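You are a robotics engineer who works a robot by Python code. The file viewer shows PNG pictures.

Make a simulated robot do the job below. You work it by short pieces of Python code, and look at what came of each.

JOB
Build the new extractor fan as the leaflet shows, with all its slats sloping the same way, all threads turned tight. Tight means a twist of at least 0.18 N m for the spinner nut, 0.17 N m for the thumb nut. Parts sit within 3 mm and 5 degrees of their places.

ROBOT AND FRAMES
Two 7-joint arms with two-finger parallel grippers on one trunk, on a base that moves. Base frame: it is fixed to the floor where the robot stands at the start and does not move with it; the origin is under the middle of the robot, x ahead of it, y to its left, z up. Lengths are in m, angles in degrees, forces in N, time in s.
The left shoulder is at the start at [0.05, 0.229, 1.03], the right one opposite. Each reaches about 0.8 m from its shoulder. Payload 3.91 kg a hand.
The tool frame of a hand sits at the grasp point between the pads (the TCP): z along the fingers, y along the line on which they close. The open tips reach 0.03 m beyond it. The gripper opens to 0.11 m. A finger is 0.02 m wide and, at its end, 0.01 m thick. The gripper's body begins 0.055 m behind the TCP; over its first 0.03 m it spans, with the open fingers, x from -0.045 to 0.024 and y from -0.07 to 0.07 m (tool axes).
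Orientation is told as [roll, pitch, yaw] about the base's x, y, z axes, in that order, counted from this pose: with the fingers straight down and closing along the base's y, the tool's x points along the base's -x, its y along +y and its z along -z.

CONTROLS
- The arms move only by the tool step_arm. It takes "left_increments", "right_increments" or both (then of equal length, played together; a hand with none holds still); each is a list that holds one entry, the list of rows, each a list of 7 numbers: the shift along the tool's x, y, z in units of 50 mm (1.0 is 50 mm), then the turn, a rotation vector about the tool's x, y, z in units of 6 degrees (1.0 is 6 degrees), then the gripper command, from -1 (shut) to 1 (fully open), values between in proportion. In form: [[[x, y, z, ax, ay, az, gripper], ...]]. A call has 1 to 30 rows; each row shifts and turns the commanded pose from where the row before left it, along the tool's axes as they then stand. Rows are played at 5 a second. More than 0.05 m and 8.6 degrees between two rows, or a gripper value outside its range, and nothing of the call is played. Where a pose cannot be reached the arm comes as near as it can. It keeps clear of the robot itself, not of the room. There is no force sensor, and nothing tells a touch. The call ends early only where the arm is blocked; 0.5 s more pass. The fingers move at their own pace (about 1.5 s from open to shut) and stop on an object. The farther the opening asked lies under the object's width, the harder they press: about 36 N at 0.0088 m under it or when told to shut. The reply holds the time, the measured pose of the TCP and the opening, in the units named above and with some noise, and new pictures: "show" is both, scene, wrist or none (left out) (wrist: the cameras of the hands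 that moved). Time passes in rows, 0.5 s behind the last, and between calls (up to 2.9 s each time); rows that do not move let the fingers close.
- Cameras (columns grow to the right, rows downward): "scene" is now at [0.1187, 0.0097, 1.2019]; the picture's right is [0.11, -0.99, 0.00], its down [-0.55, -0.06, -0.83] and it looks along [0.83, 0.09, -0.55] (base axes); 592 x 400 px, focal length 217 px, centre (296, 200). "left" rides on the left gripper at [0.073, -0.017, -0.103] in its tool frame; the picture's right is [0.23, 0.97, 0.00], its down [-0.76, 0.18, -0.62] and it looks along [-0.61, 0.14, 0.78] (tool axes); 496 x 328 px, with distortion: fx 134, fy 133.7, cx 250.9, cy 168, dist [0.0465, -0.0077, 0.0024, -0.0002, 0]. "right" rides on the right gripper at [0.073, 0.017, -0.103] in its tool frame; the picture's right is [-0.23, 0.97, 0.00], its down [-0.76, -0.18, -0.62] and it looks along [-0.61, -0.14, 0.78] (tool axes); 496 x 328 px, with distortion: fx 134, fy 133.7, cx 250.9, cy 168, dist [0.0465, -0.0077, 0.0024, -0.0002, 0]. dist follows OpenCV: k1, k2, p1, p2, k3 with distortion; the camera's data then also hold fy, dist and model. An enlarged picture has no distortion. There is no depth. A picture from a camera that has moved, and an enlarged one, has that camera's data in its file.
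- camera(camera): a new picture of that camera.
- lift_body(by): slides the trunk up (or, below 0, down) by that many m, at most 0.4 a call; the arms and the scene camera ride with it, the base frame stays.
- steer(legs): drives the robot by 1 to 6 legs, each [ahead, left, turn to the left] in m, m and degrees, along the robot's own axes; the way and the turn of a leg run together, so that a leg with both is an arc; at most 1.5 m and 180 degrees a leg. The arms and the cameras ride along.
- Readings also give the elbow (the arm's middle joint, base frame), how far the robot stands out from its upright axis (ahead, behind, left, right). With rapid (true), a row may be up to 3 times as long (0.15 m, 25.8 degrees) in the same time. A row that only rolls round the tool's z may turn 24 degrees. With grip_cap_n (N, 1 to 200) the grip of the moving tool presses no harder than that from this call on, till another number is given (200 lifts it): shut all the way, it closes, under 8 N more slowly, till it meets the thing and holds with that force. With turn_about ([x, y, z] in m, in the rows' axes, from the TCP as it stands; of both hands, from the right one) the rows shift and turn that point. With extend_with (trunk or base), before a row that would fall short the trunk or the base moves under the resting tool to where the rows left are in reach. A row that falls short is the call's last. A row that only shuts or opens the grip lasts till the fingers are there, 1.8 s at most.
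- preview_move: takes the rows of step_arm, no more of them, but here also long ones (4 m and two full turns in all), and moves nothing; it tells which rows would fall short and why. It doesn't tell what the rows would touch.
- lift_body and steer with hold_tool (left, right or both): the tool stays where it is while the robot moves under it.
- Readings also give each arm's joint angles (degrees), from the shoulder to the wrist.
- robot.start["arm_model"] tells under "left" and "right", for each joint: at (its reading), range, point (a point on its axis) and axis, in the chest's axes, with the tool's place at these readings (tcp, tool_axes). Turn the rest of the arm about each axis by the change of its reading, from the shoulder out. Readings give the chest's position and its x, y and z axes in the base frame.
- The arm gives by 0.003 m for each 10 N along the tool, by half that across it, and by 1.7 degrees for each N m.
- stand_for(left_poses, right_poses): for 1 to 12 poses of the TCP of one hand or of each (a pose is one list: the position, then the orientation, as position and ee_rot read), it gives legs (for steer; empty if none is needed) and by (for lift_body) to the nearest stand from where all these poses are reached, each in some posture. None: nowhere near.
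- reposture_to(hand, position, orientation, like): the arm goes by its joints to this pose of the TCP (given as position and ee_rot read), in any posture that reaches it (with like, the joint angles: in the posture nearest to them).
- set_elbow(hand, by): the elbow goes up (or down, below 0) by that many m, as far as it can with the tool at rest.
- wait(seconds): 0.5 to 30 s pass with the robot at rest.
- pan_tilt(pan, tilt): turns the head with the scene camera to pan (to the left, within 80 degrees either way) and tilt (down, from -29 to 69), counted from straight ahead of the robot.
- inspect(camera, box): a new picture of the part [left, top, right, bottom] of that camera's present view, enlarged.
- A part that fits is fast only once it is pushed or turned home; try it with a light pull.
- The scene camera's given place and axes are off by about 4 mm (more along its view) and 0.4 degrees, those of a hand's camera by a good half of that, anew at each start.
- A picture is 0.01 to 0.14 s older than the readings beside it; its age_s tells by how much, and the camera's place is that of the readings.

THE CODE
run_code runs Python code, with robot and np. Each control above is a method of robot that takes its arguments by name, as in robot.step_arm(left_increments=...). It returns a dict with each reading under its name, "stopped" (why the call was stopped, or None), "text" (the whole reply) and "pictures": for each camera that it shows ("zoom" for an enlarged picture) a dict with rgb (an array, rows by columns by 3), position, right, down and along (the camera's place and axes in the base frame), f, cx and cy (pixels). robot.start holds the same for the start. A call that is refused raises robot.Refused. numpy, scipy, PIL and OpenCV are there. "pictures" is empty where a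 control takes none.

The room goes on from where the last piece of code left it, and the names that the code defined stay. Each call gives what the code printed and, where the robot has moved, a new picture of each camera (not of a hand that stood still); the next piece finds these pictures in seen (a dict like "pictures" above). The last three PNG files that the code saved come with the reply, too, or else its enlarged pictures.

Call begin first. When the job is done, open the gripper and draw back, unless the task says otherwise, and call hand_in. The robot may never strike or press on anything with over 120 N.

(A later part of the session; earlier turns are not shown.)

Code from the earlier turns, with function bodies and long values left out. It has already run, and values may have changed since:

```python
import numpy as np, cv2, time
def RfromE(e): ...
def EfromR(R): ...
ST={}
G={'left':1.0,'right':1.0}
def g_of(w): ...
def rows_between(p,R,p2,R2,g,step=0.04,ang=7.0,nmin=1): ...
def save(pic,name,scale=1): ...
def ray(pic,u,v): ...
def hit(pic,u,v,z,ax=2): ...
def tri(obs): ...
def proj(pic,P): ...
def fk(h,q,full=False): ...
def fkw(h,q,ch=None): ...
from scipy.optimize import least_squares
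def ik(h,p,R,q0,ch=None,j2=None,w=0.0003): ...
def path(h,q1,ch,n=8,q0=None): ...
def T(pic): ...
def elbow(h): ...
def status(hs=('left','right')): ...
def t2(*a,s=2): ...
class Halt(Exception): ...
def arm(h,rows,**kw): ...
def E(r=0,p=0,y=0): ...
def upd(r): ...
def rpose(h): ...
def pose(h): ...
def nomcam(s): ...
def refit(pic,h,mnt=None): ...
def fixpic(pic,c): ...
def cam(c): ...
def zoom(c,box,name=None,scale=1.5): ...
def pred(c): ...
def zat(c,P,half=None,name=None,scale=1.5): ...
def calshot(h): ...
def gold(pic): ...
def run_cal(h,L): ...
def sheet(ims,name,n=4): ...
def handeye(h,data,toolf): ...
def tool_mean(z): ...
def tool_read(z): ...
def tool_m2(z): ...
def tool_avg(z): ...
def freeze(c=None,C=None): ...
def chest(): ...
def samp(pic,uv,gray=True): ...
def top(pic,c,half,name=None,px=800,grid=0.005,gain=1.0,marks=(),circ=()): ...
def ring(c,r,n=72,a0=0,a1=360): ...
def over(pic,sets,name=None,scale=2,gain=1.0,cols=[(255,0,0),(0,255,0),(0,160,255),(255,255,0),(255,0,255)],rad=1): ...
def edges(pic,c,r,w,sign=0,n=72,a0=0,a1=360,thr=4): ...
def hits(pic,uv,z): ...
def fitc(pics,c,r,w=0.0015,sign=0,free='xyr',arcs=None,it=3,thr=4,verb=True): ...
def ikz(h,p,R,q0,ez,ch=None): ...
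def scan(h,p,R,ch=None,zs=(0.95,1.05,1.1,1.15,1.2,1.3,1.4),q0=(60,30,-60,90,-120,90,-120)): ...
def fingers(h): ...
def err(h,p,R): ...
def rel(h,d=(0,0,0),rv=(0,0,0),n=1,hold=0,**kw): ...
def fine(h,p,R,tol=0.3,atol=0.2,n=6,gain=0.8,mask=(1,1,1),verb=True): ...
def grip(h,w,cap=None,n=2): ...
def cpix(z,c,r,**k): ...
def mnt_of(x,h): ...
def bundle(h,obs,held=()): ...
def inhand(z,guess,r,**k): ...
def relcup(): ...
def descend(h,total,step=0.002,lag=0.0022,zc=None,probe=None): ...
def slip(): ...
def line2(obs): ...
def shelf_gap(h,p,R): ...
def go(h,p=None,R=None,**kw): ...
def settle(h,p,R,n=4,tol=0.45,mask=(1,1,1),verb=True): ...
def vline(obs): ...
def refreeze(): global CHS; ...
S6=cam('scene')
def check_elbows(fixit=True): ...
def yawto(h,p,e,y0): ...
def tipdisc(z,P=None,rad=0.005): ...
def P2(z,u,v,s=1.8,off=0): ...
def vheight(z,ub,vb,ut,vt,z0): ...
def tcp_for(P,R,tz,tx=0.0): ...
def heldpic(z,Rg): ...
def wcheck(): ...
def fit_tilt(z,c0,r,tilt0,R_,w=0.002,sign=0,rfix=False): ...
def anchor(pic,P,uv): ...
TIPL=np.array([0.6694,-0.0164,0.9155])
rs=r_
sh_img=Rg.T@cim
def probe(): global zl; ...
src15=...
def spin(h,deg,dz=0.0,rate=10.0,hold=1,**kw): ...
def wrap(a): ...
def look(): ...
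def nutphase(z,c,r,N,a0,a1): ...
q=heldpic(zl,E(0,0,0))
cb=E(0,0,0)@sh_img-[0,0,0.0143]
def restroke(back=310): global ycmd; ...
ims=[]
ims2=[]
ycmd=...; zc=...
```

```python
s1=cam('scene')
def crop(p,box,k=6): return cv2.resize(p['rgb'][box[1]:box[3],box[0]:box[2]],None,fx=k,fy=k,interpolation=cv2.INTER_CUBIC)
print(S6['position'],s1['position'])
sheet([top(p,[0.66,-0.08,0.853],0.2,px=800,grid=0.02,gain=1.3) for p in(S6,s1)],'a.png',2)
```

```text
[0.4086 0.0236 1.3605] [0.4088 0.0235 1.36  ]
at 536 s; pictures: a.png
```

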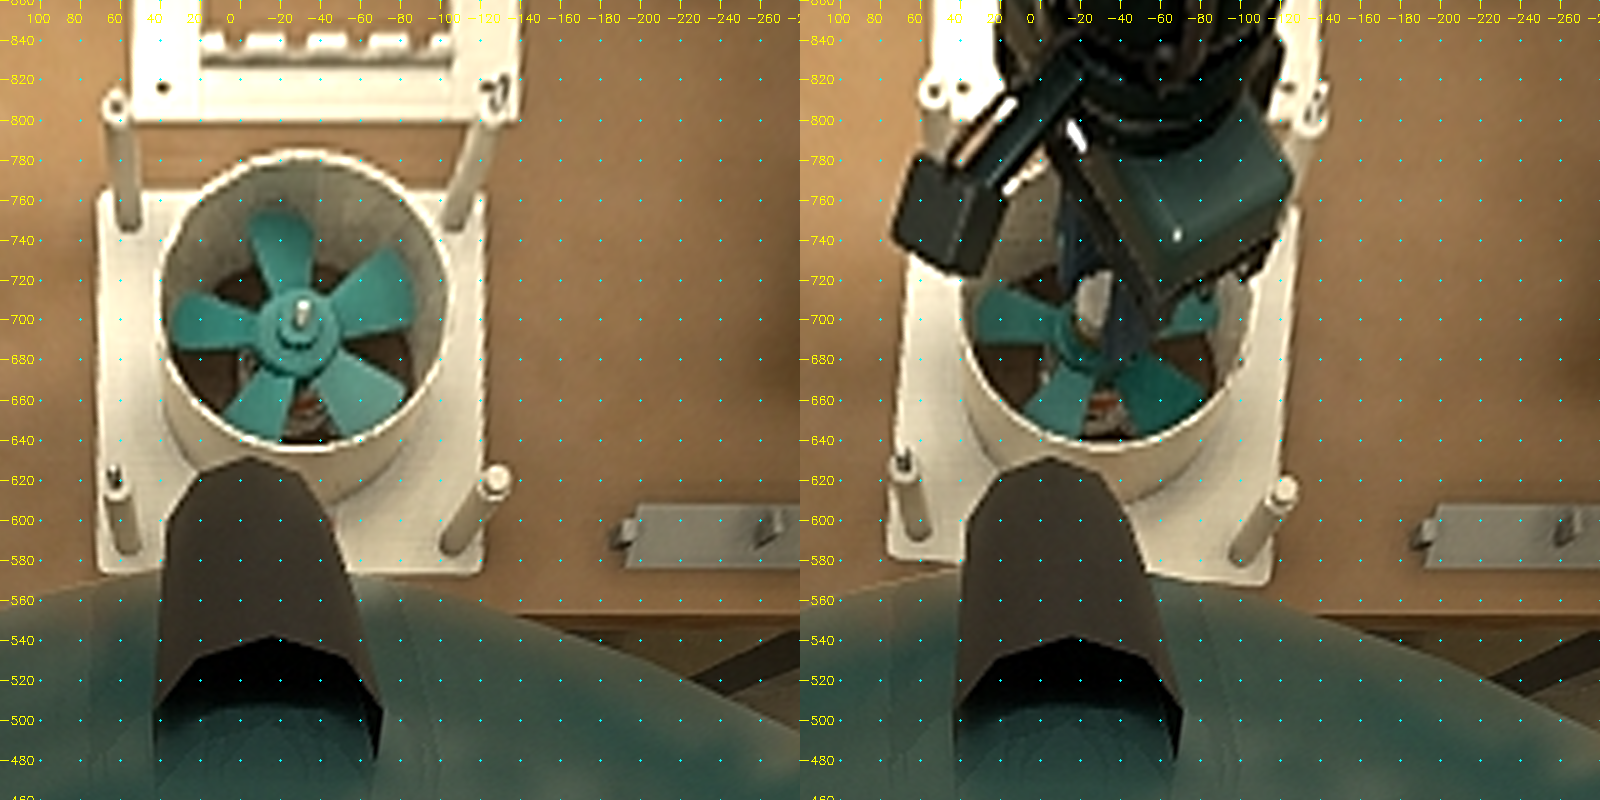

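```python
for q0 in [(20,15,0,120,-150,100,-150),(20,15,0,120,100,100,100),(20,15,0,120,20,-90,0)]:
    scan('right',[0.743,-0.118,0.92],E(0,-50,90),zs=(0.95,1.05),q0=q0)
scan('right',[0.743,-0.118,0.92],E(0,50,-90),zs=(0.95,1.05,1.15))
status(('right',))
```

```text
right [0.743, -0.118, 0.92] [  0. -50.  90.]
    [ 104.   42. -147.   98. -164.  -31. -129.] err 2.5 5.5 el [ 0.584 -0.406  1.251] wr [ 0.734 -0.271  1.028]
    [ 104.   42. -147.   98. -164.  -31. -129.] err 2.5 5.5 el [ 0.584 -0.406  1.251] wr [ 0.734 -0.271  1.028]
right [0.743, -0.118, 0.92] [  0. -50.  90.]
    [ 19. -23.   7. 109. 164. 115.  85.] err 10.2 41.7 el [ 0.462 -0.087  0.947] wr [ 0.715 -0.15   1.096]
    [ 19. -23.   7. 109. 164. 115.  85.] err 10.2 41.7 el [ 0.462 -0.087  0.947] wr [ 0.715 -0.15   1.096]
right [0.743, -0.118, 0.92] [  0. -50.  90.]
    [ 20.  24. -12.  98.  77. -93. -64.] err 0.0 0.0 el [ 0.464 -0.329  0.95 ] wr [ 0.743 -0.264  1.042]
    [ 38.  49. -50.  98. 102. -63. -64.] err 0.0 0.0 el [ 0.492 -0.43   1.05 ] wr [ 0.743 -0.264  1.042]
right [0.743, -0.118, 0.92] [  0.  50. -90.]
    [  20.   24.  -12.   98. -103.   93.  -64.] err 0.0 0.0 el [ 0.464 -0.329  0.95 ] wr [ 0.743 -0.264  1.042]
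    [ 38.  49. -50.  98. -78.  63. -64.] err 0.0 0.0 el [ 0.493 -0.43   1.05 ] wr [ 0.743 -0.264  1.042]
    [ 72.  55. -97.  98. -51.  43. -76.] err 0.0 0.0 el [ 0.533 -0.449  1.15 ] wr [ 0.743 -0.264  1.042]
right [ 0.7297 -0.2297  1.0611] [  0.  -45.2  -0.2] open 0.0334 J [17.9, 18.2, -1.4, 139.9, -163.6, 110.3, -164.2] el [ 0.46  -0.304  0.937]
chest [0.2997 0.0235 1.2109] hd 8.5 out [0.458, 0.295, 0.306, 0.384] t 536.0
at 536 s; pictures: none, as the robot has not moved
```

```python
grip('left',0.04,n=2)
go('left',[0.67,-0.016,1.01],E(0,0,-60),step=0.015)
go('left',[0.70,0.0,1.03],E(0,0,30),ang=8,chunk=8)
r=upd(robot.steer(legs=[[-0.12,0.062,0]])); upd(robot.wait(seconds=1.0)); refreeze(); status()
for q0 in [(20,24,-12,98,-103,93,116)]:
    scan('right',[0.743,-0.118,0.92],E(0,-50,90),zs=(1.0,1.05,1.1,1.15),q0=q0)
    scan('right',[0.583,-0.105,0.92],E(0,-45,60),zs=(1.0,1.05,1.1),q0=(20,24,-12,98,-103,93,150))
scan('left',[0.67,-0.016,0.943],E(0,0,30),zs=(1.1,1.2))
```

```text
opening 0.0399
left [0.5839 0.0591 1.032 ] [ 0.1 -0.1 30.1] open 0.0399 J [92.5, 11.5, -90.8, 97.1, -87.7, 89.5, -64.5] el [0.537 0.359 1.223]
right [ 0.6135 -0.168   1.0614] [  0.  -45.2  -0. ] open 0.0334 J [17.9, 18.2, -1.4, 139.9, -163.6, 110.3, -164.2] el [ 0.342 -0.241  0.933]
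chest [0.183  0.0842 1.2112] hd 8.3 out [0.458, 0.295, 0.319, 0.384] t 544.9
right [0.743, -0.118, 0.92] [  0. -50.  90.]
    [  42.   14.    0.   59. -118.  103.   94.] err 0.0 0.0 el [ 0.448 -0.221  1.   ] wr [ 0.743 -0.264  1.042]
    [ 49.  34. -41.  59. -80.  82.  98.] err 0.0 0.0 el [ 0.445 -0.305  1.05 ] wr [ 0.743 -0.264  1.042]
    [ 62.  40. -70.  59. -58.  71.  93.] err 0.0 0.0 el [ 0.456 -0.331  1.1  ] wr [ 0.743 -0.264  1.042]
    [ 76.  42. -99.  59. -35.  63.  85.] err 0.0 0.0 el [ 0.471 -0.335  1.15 ] wr [ 0.743 -0.264  1.042]
right [0.583, -0.105, 0.92] [  0. -45.  60.]
    [   2.   48.  -14.  122. -111.   63.  150.] err 0.0 0.0 el [ 0.261 -0.371  1.   ] wr [ 0.516 -0.221  1.054]
    [   9.   59.  -28.  122. -107.   51.  155.] err 0.0 0.0 el [ 0.279 -0.406  1.05 ] wr [ 0.516 -0.221  1.054]
    [  25.   68.  -49.  122. -104.   40.  160.] err 0.0 0.0 el [ 0.301 -0.427  1.1  ] wr [ 0.516 -0.221  1.054]
left [0.67, -0.016, 0.943] [ 0.  0. 30.]
    [  67.  -11.  -68.   58. -124.   98.  -89.] err 0.0 0.0 el [0.512 0.238 1.1  ] wr [ 0.67  -0.016  1.133]
    [  89.   -9. -105.   58.  -83.   77.  -84.] err 0.0 0.0 el [0.535 0.244 1.2  ] wr [ 0.67  -0.016  1.133]
at 545 s; pictures: scene, right, left
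```

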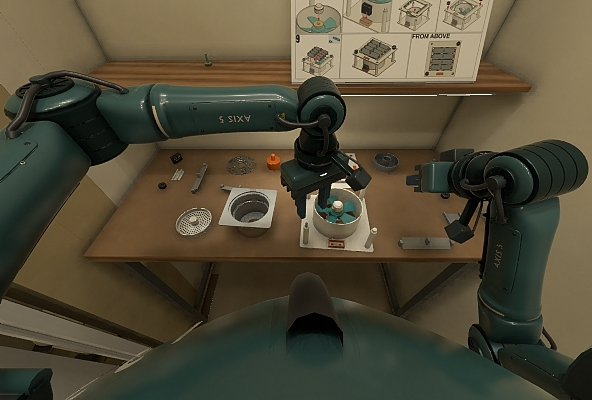

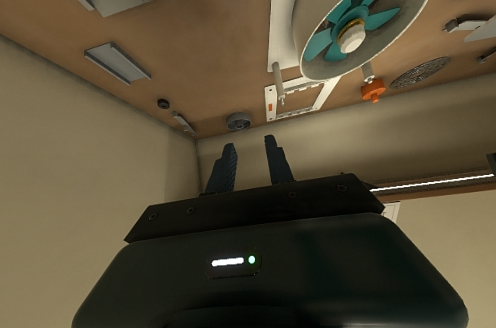

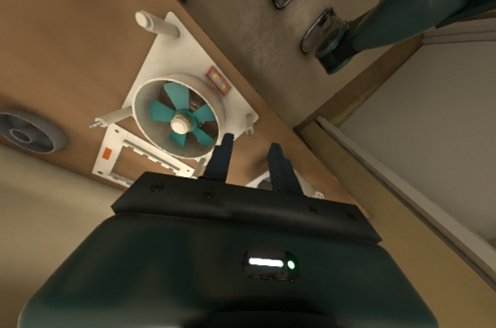

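```python
go('right',[0.69,-0.17,1.0],E(0,-10,-30),w=0.04,chunk=2,step=0.02); status(('right',))
go('right',[0.70,-0.17,0.99],E(0,0,-120),chunk=4,ang=8); status(('right',))
go('right',[0.70,-0.17,0.99],E(0,0,-200),chunk=4,ang=8)
upd(robot.wait(seconds=0.5)); PB=np.array([0.742,-0.102,0.941]); V1=zat('right',PB-[0,0,0.02])
go('right',[0.72,-0.17,0.98],E(0,0,-270),chunk=4,ang=8); status(('right',))
upd(robot.wait(seconds=0.5)); V2=zat('right',PB-[0,0,0.02])
go('right',[0.74,-0.16,0.95],E(0,-50,90),chunk=2,ang=6); status(('right',))
upd(robot.wait(seconds=0.5)); V3=zat('right',PB-[0,0,0.02])
sheet([over(z,[PB[None]],scale=1.2,gain=1.3,rad=2) for z in(V1,V2,V3)],'a.png',3)
```

```text
right [ 0.689  -0.1701  1.0018] [ -0.2 -10.  -30.3] open 0.0404 J [49.1, 34.1, -34.7, 98.6, -133.4, 115.6, -115.3] el [ 0.444 -0.307  1.045]
chest [0.183  0.0842 1.2115] hd 8.3 out [0.546, 0.295, 0.319, 0.467] t 548.1
right [ 0.7007 -0.1706  0.9869] [  -0.     0.4 -119.6] open 0.0404 J [52.1, 32.6, -35.7, 87.4, -126.1, 114.7, -29.1] el [ 0.452 -0.303  1.058]
chest [0.183  0.0842 1.2119] hd 8.3 out [0.593, 0.295, 0.32, 0.46] t 552.6
right [ 0.7211 -0.1699  0.9824] [ 0.  -0.2 89.9] open 0.0404 J [63.4, 37.3, -53.9, 81.0, -114.2, 104.3, 124.2] el [ 0.466 -0.319  1.11 ]
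chest [0.183  0.0842 1.2102] hd 8.3 out [0.594, 0.295, 0.319, 0.478] t 560.7
right [ 0.7386 -0.1612  0.9497] [  0.2 -50.   89.8] open 0.0404 J [49.2, 36.4, -33.5, 60.0, -82.1, 89.7, 97.8] el [ 0.437 -0.319  1.056]
chest [0.183  0.0842 1.2102] hd 8.3 out [0.611, 0.295, 0.319, 0.475] t 565.0
at 566 s; pictures: scene, right, a.png
```

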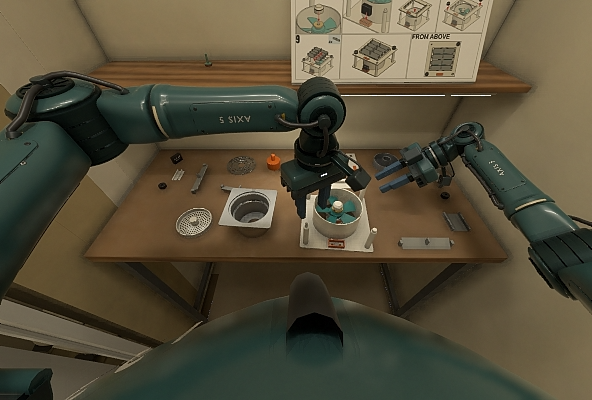

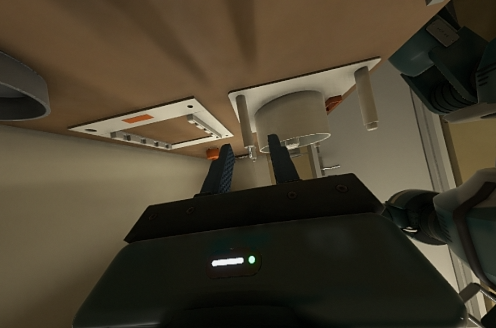

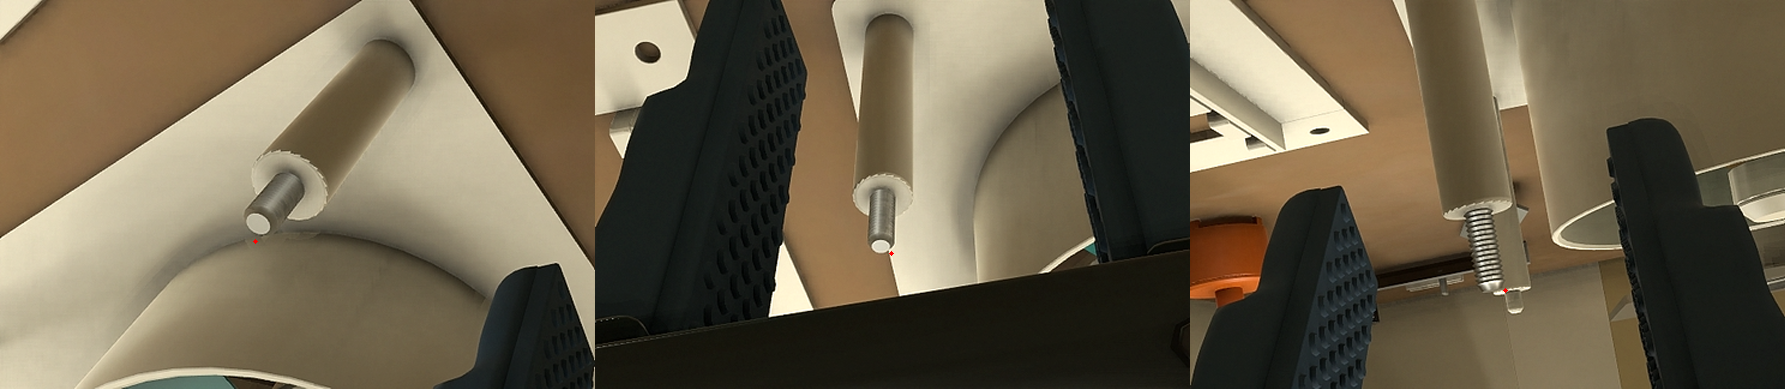

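```python
PB,e=tri([(V1,257/1.2,223/1.2),(V2,(880-595)/1.2,246/1.2),(V3,(1489-1190)/1.2,291/1.2)]); print(PB,e)
PS,e=tri([(V1,289/1.2,185/1.2),(V2,(883-595)/1.2,195/1.2),(V3,(1477-1190)/1.2,210/1.2)]); print('shoulder',PS,e)
Rh=E(0,-50,90); ph=tcp_for([PB[0],PB[1],0.908],Rh,0.018)
go('right',ph-Rh[:,2]*0.03,Rh,w=0.03,step=0.012,chunk=2)
go('right',ph,Rh,step=0.008,chunk=2); settle('right',ph,Rh)
z=zat('right',[PB[0],PB[1],0.92]); over(z,[PB[None],ring(PS,0.007,24),fingers('right')],'a.png',scale=2,gain=1.3); status(('right',))
zat('scene',[PB[0],PB[1]-0.03,0.92],half=70,name='b.png')
```

```text
[ 0.7444 -0.1046  0.9407] [0.15, 0.49, 0.55]
shoulder [ 0.7441 -0.1047  0.9244] [0.09, 0.48, 0.4]
settle 3 [-0.7  -0.22 -0.53] [-0.02  0.13  0.11]
right [ 0.7451 -0.1182  0.9201] [ -0.2 -50.   90. ] open 0.03 J [48.1, 31.7, -35.9, 58.9, -84.4, 84.6, 97.9] el [ 0.445 -0.295  1.038]
chest [0.183  0.0842 1.2102] hd 8.3 out [0.617, 0.295, 0.319, 0.453] t 570.5
at 571 s; pictures: scene, right, a.png, b.png
```

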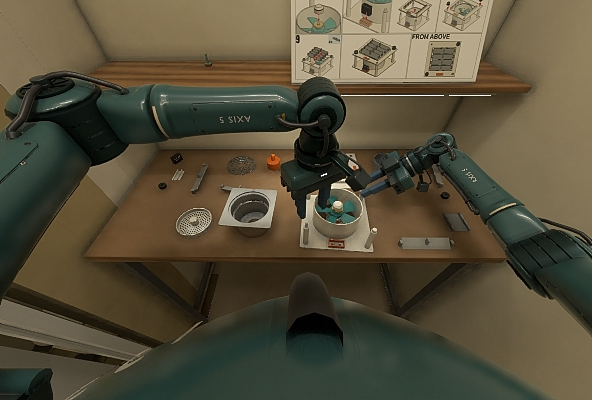

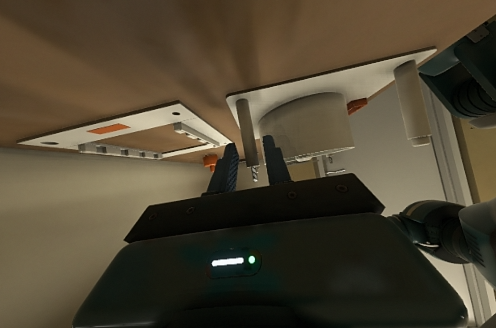

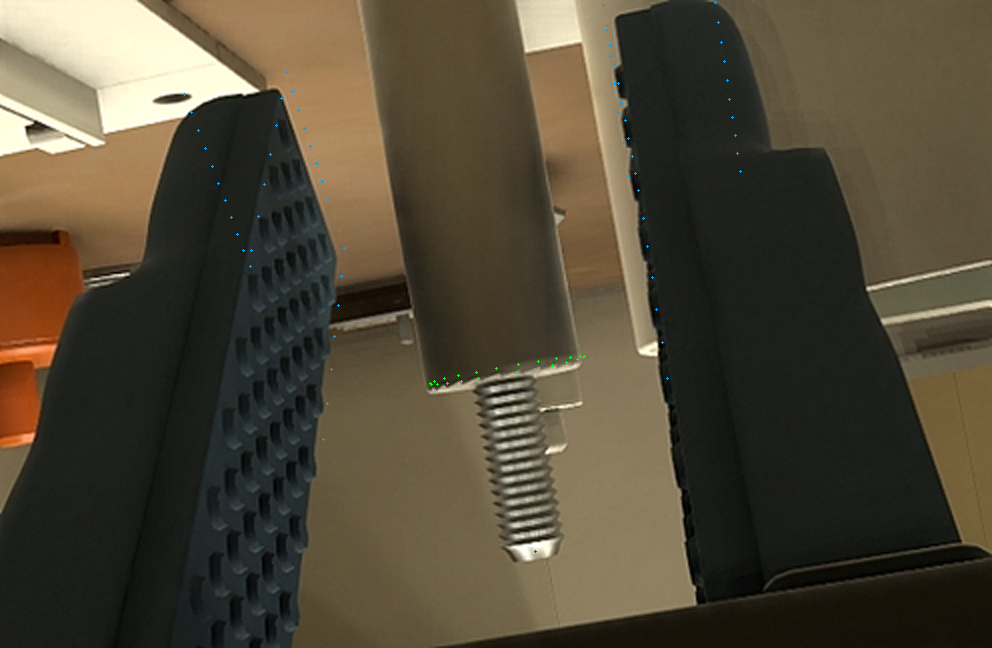

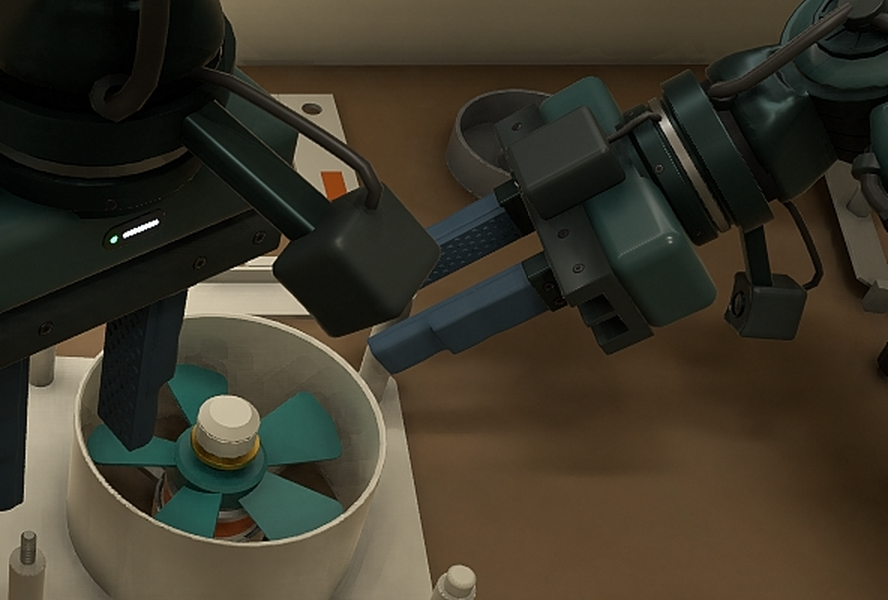

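```python
grip('right',0,cap=30,n=3); status(('right',))
go('left',[0.67,-0.02,0.985],E(0,0,30),w=0.036,step=0.02,chunk=3); upd(robot.wait(seconds=0.5))
NT_=np.array([0.67,-0.018,0.923]); L1=zat('left',NT_)
spin('left',-200,rate=20); upd(robot.wait(seconds=0.5)); L2=zat('left',NT_); status(('left',))
c1,_=fitc([L1],NT_,rs,w=0.004,it=5,free='xy'); c2,_=fitc([L2],NT_,rs,w=0.004,it=5,free='xy')
NT_,_=fitc([L1,L2],(c1+c2)/2,rs,w=0.002,it=4,free='xyzr')
sheet([over(z,[ring(NT_,rs,36)],scale=1.5,gain=1.3) for z in(L1,L2)],'a.png',2)
```

```text
opening 0.0132
right [ 0.7451 -0.1182  0.9201] [ -0.1 -50.   89.9] open 0.0132 J [48.1, 31.7, -35.9, 58.9, -84.4, 84.6, 98.0] el [ 0.445 -0.295  1.038]
chest [0.183  0.0842 1.2102] hd 8.3 out [0.617, 0.295, 0.319, 0.453] t 571.9
left [ 0.6713 -0.0192  0.9845] [   0.1   -0.2 -129.8] open 0.0356 J [87.4, -8.4, -93.4, 58.6, -90.5, 85.9, 117.1] el [0.535 0.247 1.197]
chest [0.183  0.0842 1.2102] hd 8.3 out [0.617, 0.295, 0.295, 0.453] t 578.7
circle mm [671.45 -18.23 923.     8.5 ] n [70] mad 0.083
circle mm [671.09 -17.67 923.     8.5 ] n [71] mad 0.068
circle mm [671.42 -18.06 922.75   8.57] n [70, 68] mad 0.144
at 579 s; pictures: scene, right, left, a.png
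```

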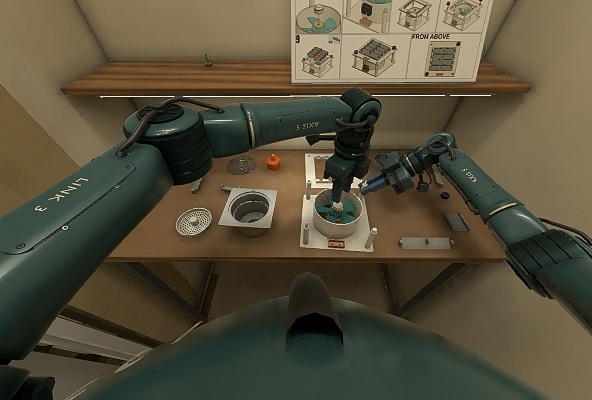

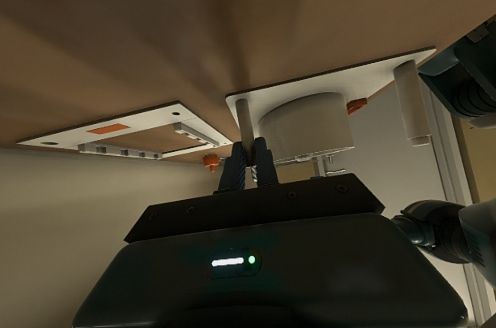

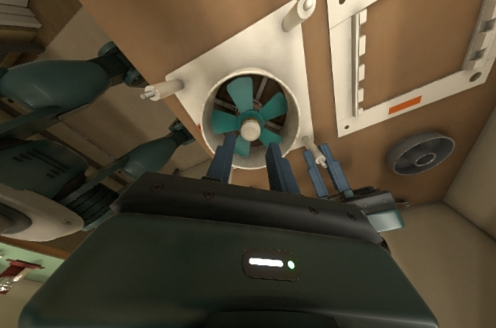

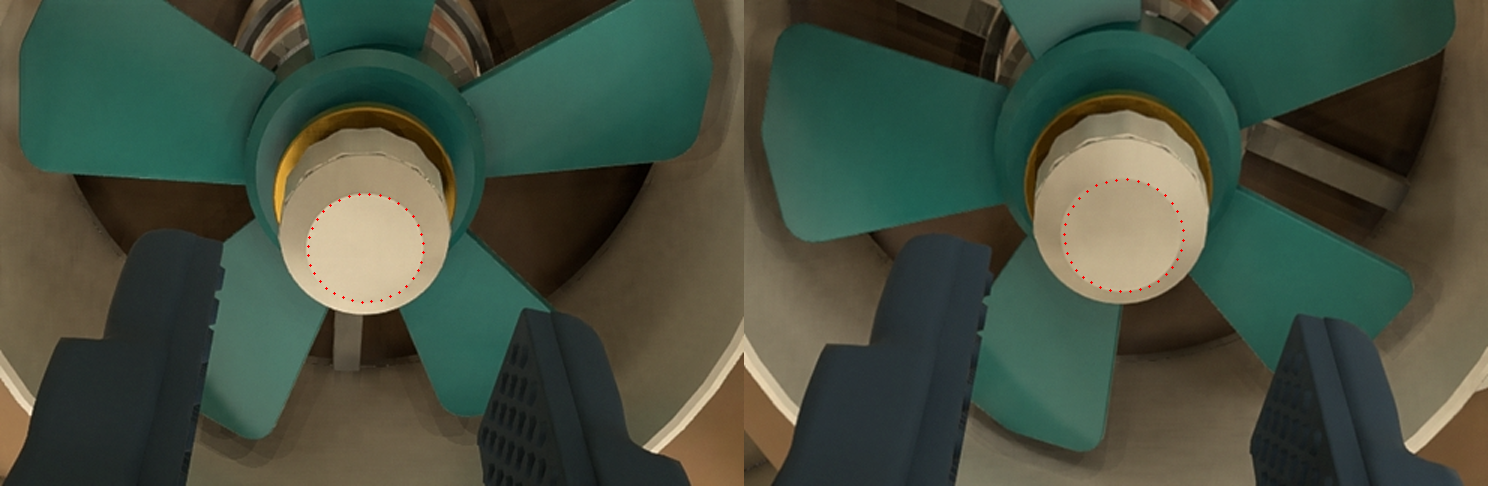

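```python
NT_=np.array([0.6713,-0.0180,0.9228]); ycmd=270.0; Rn=E(0,0,270); pn=NT_+[0,0,0.0198]
go('left',pn+[0,0,0.015],Rn,step=0.012,ang=8,chunk=6); go('left',pn,Rn,step=0.006); settle('left',pn,Rn,n=6,tol=0.35)
E0=E(0,0,0)
def nutstate(h,guess,r_top,hgt,r_out,N):
    global zl
    p,R=pose(h);zl=zat(h,p+R@guess-[0,0,0.006]);zl['hand']=h;q=heldpic(zl,E0)
    c,_=fitc([q],E0@guess,r_top,w=0.0025,it=4,verb=False,free='xy')
    ph,am=nutphase(q,c-[0,0,hgt],r_out,N,130,222)
    return E0.T@c,ph,am
print(nutstate('left',np.array([0,0,0.0198]),0.00857,0.0143,0.0128,14))
grip('left',0,cap=20,n=3); zc=pn[2]; ycmd=EfromR(pose('left')[1])[2]%360
def look():
    p,R=pose('left'); e=EfromR(R); c,ph,am=nutstate('left',np.array([0,0,0.0198]),0.00857,0.0143,0.0128,14)
    print('yaw %.0f'%ycmd,(p*1000).round(1),'ylag %.2f'%wrap(e[2]-ycmd),ST['left_opening'],'J7',ST['left_joint angles'][6],(c*1000).round(2)[:2],'phase %.1f amp %.2f'%(ph,am),'R',(pose('right')[0]*1000).round(1))
    ims.append(zl['rgb'][30:250,130:370]); return ph
ims=[]; ph0=look()
for i in range(10):
    r=spin('left',31,dz=0.0001); ycmd-=31; ph=look()
    if r['stopped'] or abs((ph-ph0+180/14)%(360/14)-180/14)>3: break
sheet([cv2.resize(i,None,fx=1.2,fy=1.2) for i in ims],'a.png',6)
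```

```text
settle 3 [-0.32  0.07 -0.03] [-0.2  -0.08  0.08]
(array([-0.    , -0.0006,  0.0198]), np.float64(-5.71926279294442), np.float64(0.18714717190800476))
opening 0.0249
yaw 270 [671.5 -18.  943.4] ylag 0.00 0.0249 J7 156.5 [-0.32 -0.15] phase -6.1 amp 0.19 R [ 744.7 -118.2  920.1]
yaw 239 [671.4 -18.8 942.9] ylag -0.38 0.0249 J7 125.0 [-0.3  -0.18] phase -6.2 amp 0.19 R [ 745.1 -118.6  919.7]
yaw 208 [672.7 -17.2 943. ] ylag -0.09 0.0249 J7 94.2 [-0.32 -0.16] phase -6.2 amp 0.18 R [ 745.1 -118.2  920.1]
yaw 177 [672.1 -16.7 942.3] ylag -0.19 0.0249 J7 63.3 [-0.36 -0.15] phase -5.4 amp 0.18 R [ 744.1 -117.8  919.6]
yaw 146 [671.7 -17.5 942.2] ylag -0.48 0.0246 J7 32.2 [ 0.19 -0.14] phase 0.1 amp 0.19 R [ 744.4 -118.1  919.4]
at 589 s; pictures: scene, left, a.png
```

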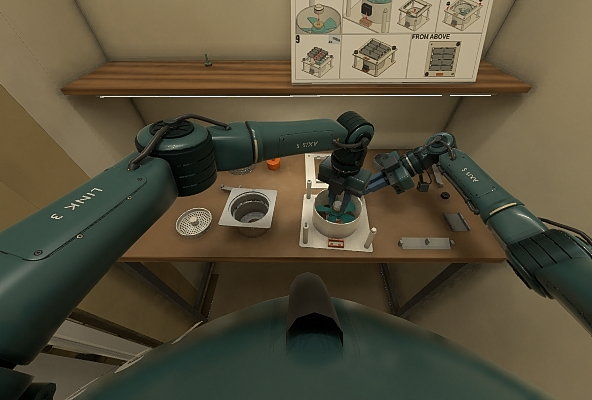

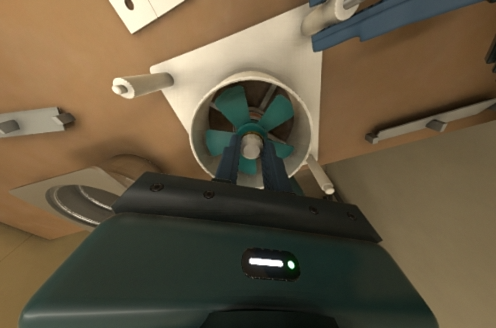

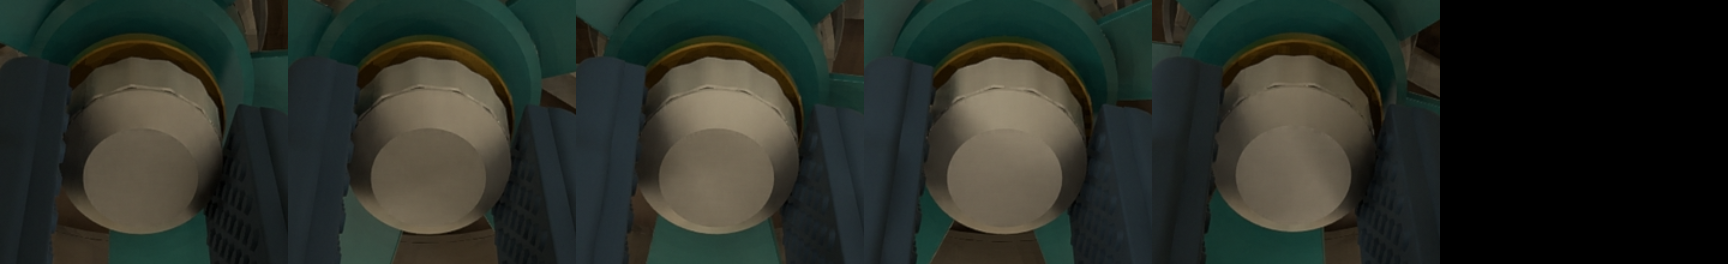

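```python
grip('left',0,cap=200,n=3); ims=[]; ph=look()
def rotor_angle():
    s=zat('scene',[0.671,-0.026,0.90]); return s
sA=rotor_angle()
for i in range(8):
    r=spin('left',6); ycmd-=6; ph2=look(); print('   slip',round((ph2-ph+180/14)%(360/14)-180/14,1)); ph=ph2
    if r['stopped']: break
sB=rotor_angle()
sheet([cv2.resize(i,None,fx=1.2,fy=1.2) for i in ims],'a.png',5); sheet([over(s,[],scale=1.4) for s in(sA,sB)],'b.png',2)
```

```text
opening 0.0242
yaw 146 [671.8 -18.1 942.6] ylag -0.07 0.0242 J7 32.6 [ 0.24 -0.13] phase 0.6 amp 0.18 R [ 744.7 -117.9  919.8]
yaw 140 [671.6 -18.4 943. ] ylag -0.26 0.0241 J7 26.4 [ 0.25 -0.15] phase 0.8 amp 0.19 R [ 744.5 -118.3  919.3]
   slip 0.2
yaw 134 [671.5 -17.7 942.9] ylag -0.15 0.0241 J7 20.5 [ 0.33 -0.15] phase 1.1 amp 0.18 R [ 744.2 -117.9  919. ]
   slip 0.3
yaw 128 [671.3 -18.2 942.6] ylag -0.15 0.0241 J7 14.4 [ 0.36 -0.16] phase 1.2 amp 0.19 R [ 744.5 -118.3  919.3]
   slip 0.1
yaw 122 [671.2 -18.4 943. ] ylag -0.03 0.0241 J7 8.6 [ 0.5  -0.17] phase 1.6 amp 0.19 R [ 744.5 -118.3  919.3]
   slip 0.3
yaw 116 [671.  -18.3 942.6] ylag -0.15 0.0241 J7 2.5 [ 0.5  -0.17] phase 1.6 amp 0.19 R [ 744.2 -117.9  919. ]
   slip 0.1
yaw 110 [672.  -17.9 942.5] ylag -0.23 0.0241 J7 -3.8 [ 0.57 -0.16] phase 1.9 amp 0.19 R [ 744.7 -118.1  919.7]
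   slip 0.3
yaw 104 [671.6 -17.4 943.2] ylag -0.33 0.0241 J7 -9.7 [ 0.6  -0.19] phase 1.9 amp 0.19 R [ 744.1 -117.7  919.2]
   slip 0.1
yaw 98 [671.7 -17.9 942.9] ylag -0.13 0.0241 J7 -15.7 [ 0.63 -0.18] phase 2.0 amp 0.19 R [ 744.1 -117.7  919.2]
   slip 0.0
at 594 s; pictures: scene, left, a.png, b.png
```

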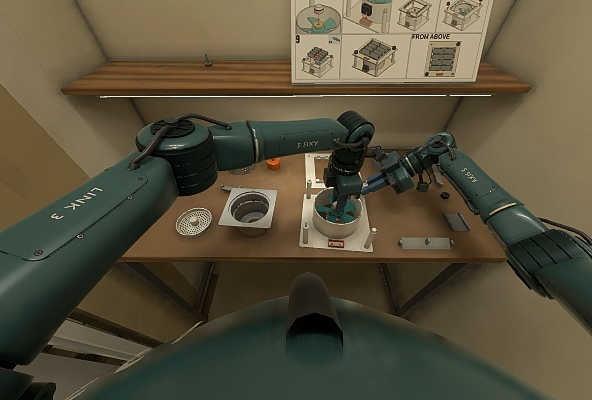

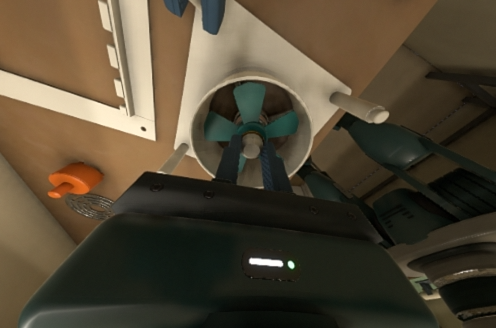

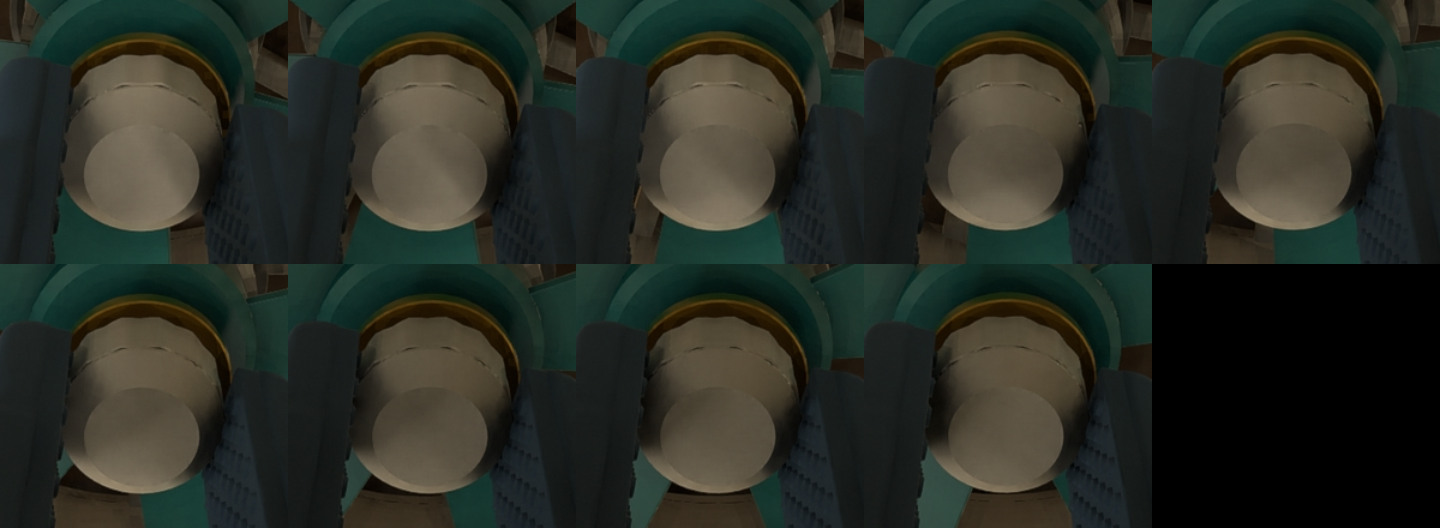

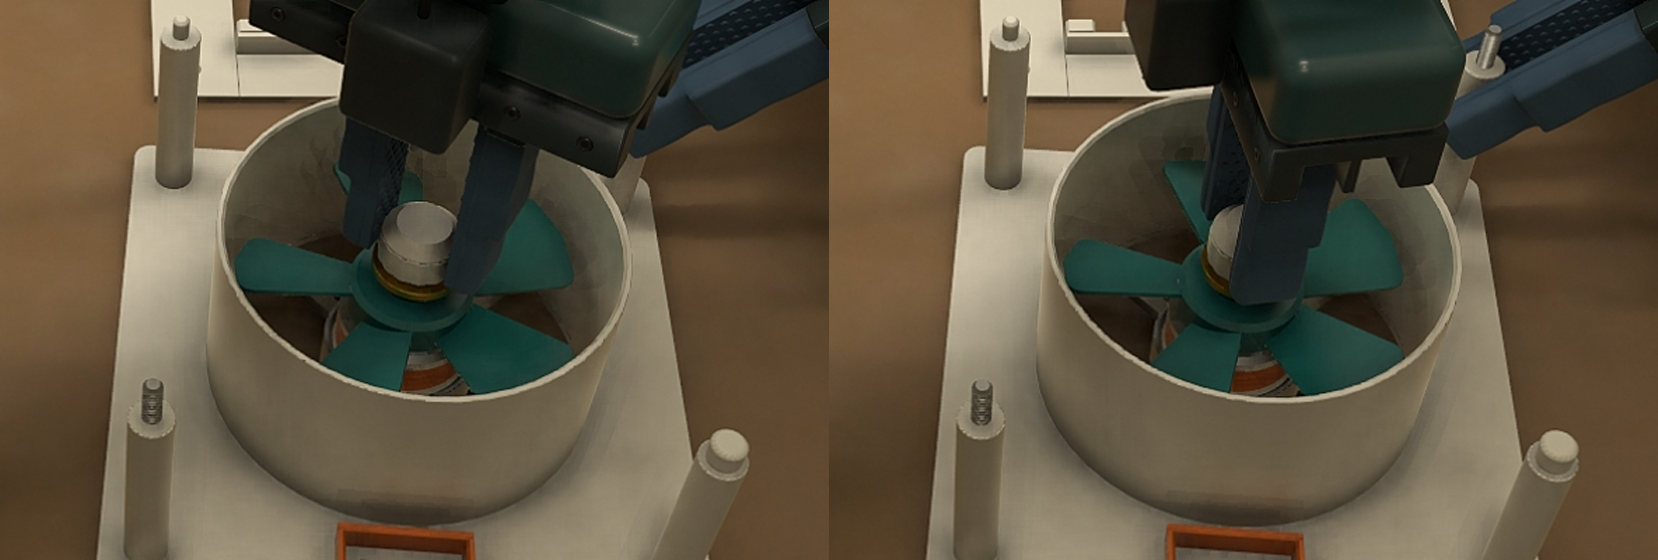

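```python
def trial(cap,n=2,step=6):
    global ycmd
    grip('left',0.032,n=2); grip('left',0,cap=cap,n=5); ph=look(); out=[]
    for i in range(n):
        spin('left',step); ycmd-=step; ph2=look(); out.append(round((ph2-ph+5)%(360/14)-5,1)); ph=ph2
    print('   cap',cap,'slips',out); return out
ims=[]
for cap in(5,10,15,20): trial(cap)
```

```text
opening 0.0322
opening 0.0252
yaw 98 [672.4 -16.8 942.8] ylag -0.13 0.0252 J7 -15.8 [ 0.99 -0.08] phase 9.7 amp 0.03 R [ 744.4 -118.9  919.6]
yaw 92 [672.6 -16.6 943.2] ylag -0.12 0.025 J7 -21.8 [1.06 0.05] phase 8.9 amp 0.08 R [ 744.4 -118.9  919.6]
yaw 86 [671.6 -17.1 942.7] ylag -0.26 0.025 J7 -27.5 [1.15 0.06] phase -12.2 amp 0.19 R [ 744.1 -118.9  919.6]
   cap 5 slips [np.float64(-0.9), np.float64(4.6)]
opening 0.0313
opening 0.0249
yaw 86 [671.1 -17.  943.4] ylag -0.27 0.0249 J7 -27.2 [ 2.19 -0.08] phase 7.6 amp 0.04 R [ 744.7 -118.5  920. ]
yaw 80 [671.3 -17.1 943.1] ylag -0.12 0.0249 J7 -33.5 [ 2.25 -0.06] phase 8.8 amp 0.06 R [ 744.7 -118.5  920. ]
yaw 74 [672.  -17.2 943.1] ylag -0.22 0.0248 J7 -39.7 [ 2.2  -0.27] phase -1.2 amp 0.03 R [ 744.6 -118.1  920.4]
   cap 10 slips [np.float64(1.3), np.float64(15.7)]
opening 0.0319
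opening 0.0246
yaw 74 [671.8 -16.7 943.4] ylag -0.24 0.0246 J7 -39.5 [ 2.33 -0.1 ] phase 6.5 amp 0.05 R [ 744.7 -118.5  920. ]
yaw 68 [672.4 -17.1 942.7] ylag -0.13 0.0246 J7 -45.7 [ 2.32 -0.04] phase 7.8 amp 0.04 R [ 744.8 -118.9  919.7]
yaw 62 [672.3 -17.6 942.8] ylag -0.23 0.0246 J7 -51.8 [ 2.31 -0.05] phase 8.1 amp 0.04 R [ 744.8 -118.9  919.7]
   cap 15 slips [np.float64(1.3), np.float64(0.4)]
opening 0.0318
opening 0.0247
yaw 62 [671.9 -18.3 942.3] ylag -0.26 0.0247 J7 -51.6 [ 1.23 -0.  ] phase -11.8 amp 0.37 R [ 744.4 -118.7  919.9]
yaw 56 [672.1 -18.1 942.3] ylag -0.24 0.0247 J7 -57.7 [1.27 0.11] phase 12.1 amp 0.08 R [ 744.4 -118.7  919.9]
yaw 50 [671.8 -18.3 941.9] ylag -0.15 0.0247 J7 -63.5 [1.26 0.05] phase 9.6 amp 0.08 R [ 744.3 -118.3  920.3]
   cap 20 slips [np.float64(-1.8), np.float64(-2.5)]
at 608 s; pictures: scene, left, 1104_zoom.png, 1106_zoom.png, 1108_zoom.png
```

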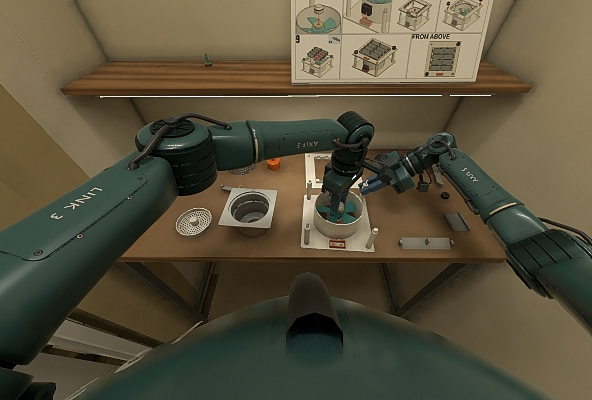

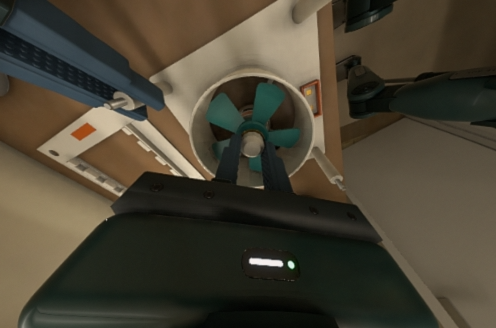

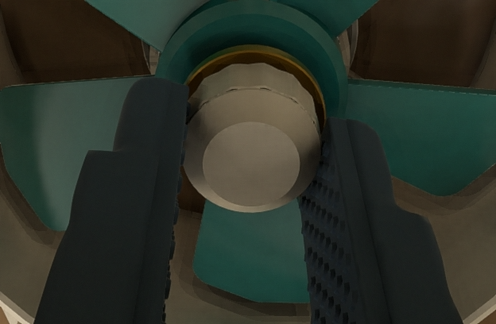

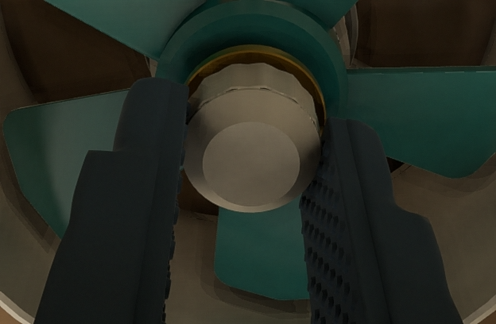

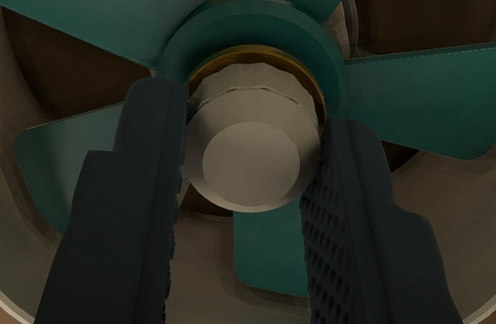

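```python
def enh(i):
    c=i[20:85,50:195].astype(float); c=np.clip(c/np.percentile(c,97)*230,0,255).astype(np.uint8); c=cv2.resize(c,None,fx=3.6,fy=3.6,interpolation=cv2.INTER_CUBIC)
    cv2.line(c,(c.shape[1]//2,0),(c.shape[1]//2,25),(255,0,0),1); return c
sheet([enh(i) for i in ims],'a.png',3)
```

```text
at 608 s; pictures: a.png
```

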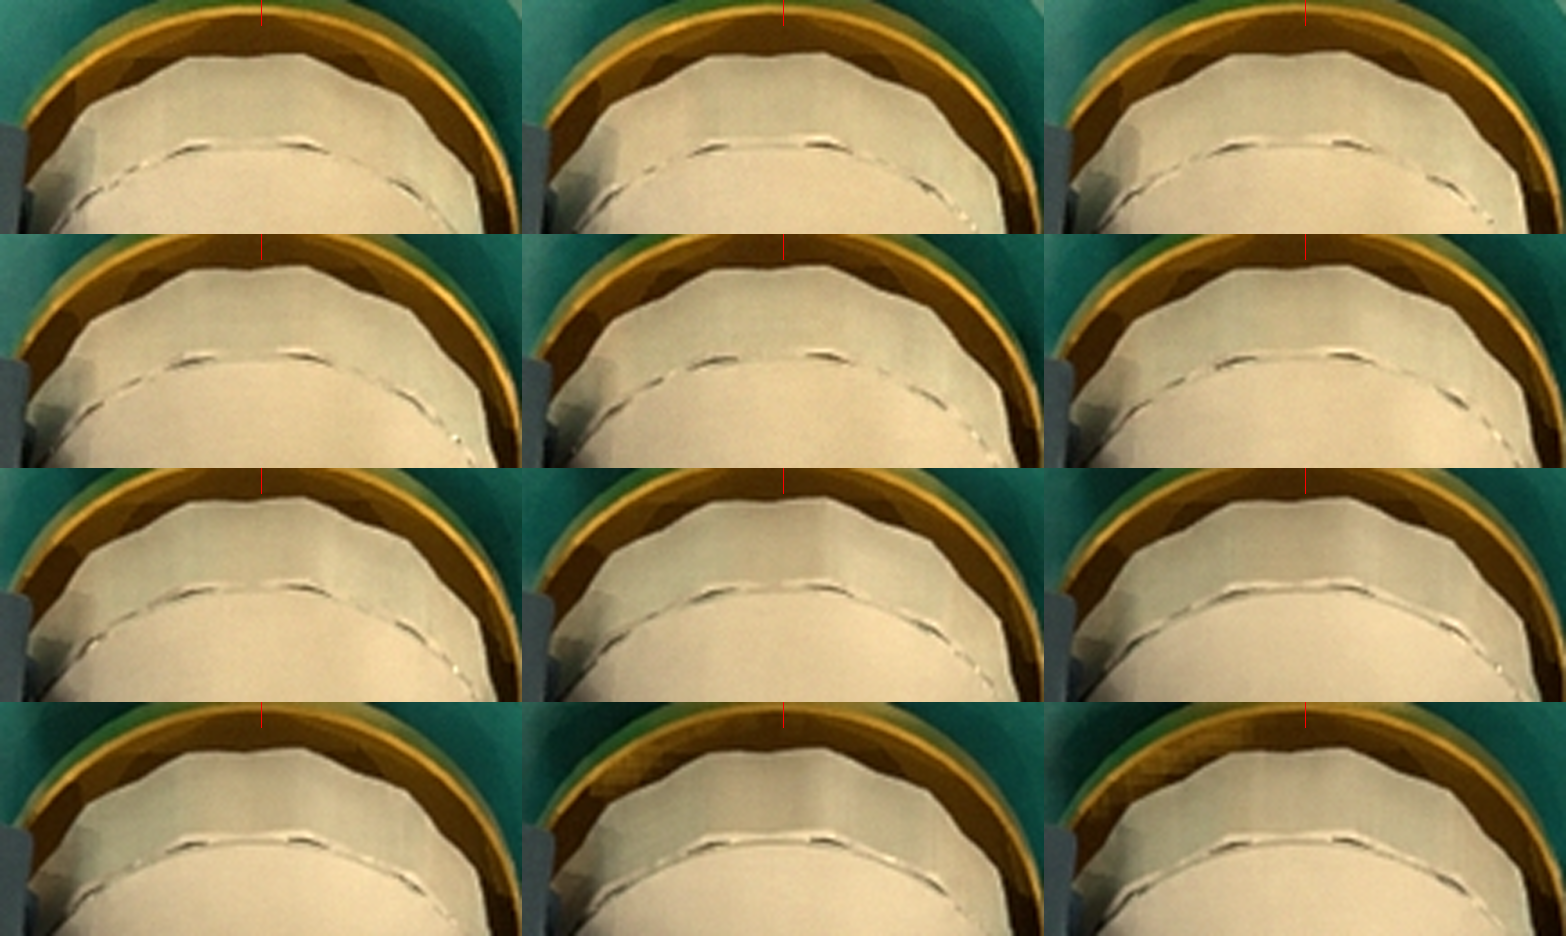

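```python
def blue(z):
    q=dict(z);im=z['rgb'].astype(float);b=np.clip(im[...,2]/(im[...,0]+8)*250,0,255);q['rgb']=np.repeat(b[...,None],3,2).astype(np.uint8);return q
def nutphase(z,c,r,N,a0,a1,sign=-1):
    e=edges(z,c,r,0.0012,sign,n=140,a0=a0,a1=a1,thr=2);P=hits(z,e,c[2])-c;a=np.arctan2(P[:,1],P[:,0]);rr=np.hypot(P[:,0],P[:,1])
    A=np.c_[np.ones_like(a),np.cos(a),np.sin(a),np.cos(N*a),np.sin(N*a)]
    s=least_squares(lambda x:(A@x-rr*1000),np.linalg.lstsq(A,rr*1000,rcond=None)[0],loss='cauchy',f_scale=0.08).x
    return np.degrees(np.arctan2(s[4],s[3]))/N,np.hypot(s[3],s[4])
def nutstate():
    global zl
    h='left';guess=np.array([0,0,0.0198]);p,R=pose(h);zl=zat(h,p+R@guess-[0,0,0.006]);zl['hand']=h;q=heldpic(zl,E0)
    c,_=fitc([q],E0@guess,0.00857,w=0.003,it=5,verb=False,free='xy')
    ph,am=nutphase(blue(q),c-[0,0,0.0143],0.0128,14,135,215)
    return E0.T@c,ph,am
def look(pr=True):
    p,R=pose('left'); e=EfromR(R); c,ph,am=nutstate()
    if pr: print('yaw %.0f'%ycmd,(p*1000).round(1),ST['left_opening'],'J7',ST['left_joint angles'][6],(c*1000).round(1)[:2],'phase %.1f amp %.2f'%(ph,am))
    ims.append(zl['rgb'][30:250,130:370]); return ph
def run(nmax,step=10,dz=True):
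    global ycmd
    ph=look()
    for i in range(nmax):
        if ST['left_joint angles'][6]<-158: return False
        r=spin('left',step,dz=step/360*0.001 if dz else 0); ycmd-=step; ph2=look(); sl=(ph2-ph+8)%(360/14)-8; ph=ph2
        if r['stopped'] or sl>0.6*step: print('slip',sl); return True
    return False
ims=[]; t=run(12)
sheet([enh(i)[::2,::2] for i in ims],'a.png',6)
```

```text
yaw 50 [671.8 -18.3 941.9] 0.0247 J7 -63.5 [1.4 0.2] phase -3.2 amp 0.05
yaw 40 [673.3 -17.2 942.6] 0.0247 J7 -73.9 [1.3 0.2] phase -5.5 amp 0.12
yaw 30 [673.1 -18.2 942.6] 0.0247 J7 -83.8 [1.3 0.1] phase -6.7 amp 0.39
yaw 20 [672.8 -18.1 941.8] 0.0247 J7 -93.7 [1.3 0.1] phase -6.0 amp 0.22
yaw 10 [672.8 -19.3 942.2] 0.0247 J7 -103.6 [1.3 0. ] phase -9.1 amp 0.21
yaw 0 [672.7 -19.4 941.8] 0.0247 J7 -114.0 [1.2 0.1] phase -6.8 amp 0.32
yaw -10 [672.9 -19.3 941.8] 0.0247 J7 -123.8 [1.2 0. ] phase -6.7 amp 0.12
yaw -20 [673.  -19.7 942.6] 0.0247 J7 -133.4 [1.2 0.2] phase -3.9 amp 0.07
yaw -30 [671.7 -19.5 942.1] 0.0247 J7 -143.5 [1.2 0.1] phase -8.1 amp 0.37
yaw -40 [671.9 -19.9 942.1] 0.0247 J7 -153.7 [ 1.1 -0. ] phase -2.8 amp 0.03
yaw -50 [672.5 -19.1 942.5] 0.0248 J7 -163.5 [1. 0.] phase -0.9 amp 0.09
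at 616 s; pictures: scene, left, a.png
```

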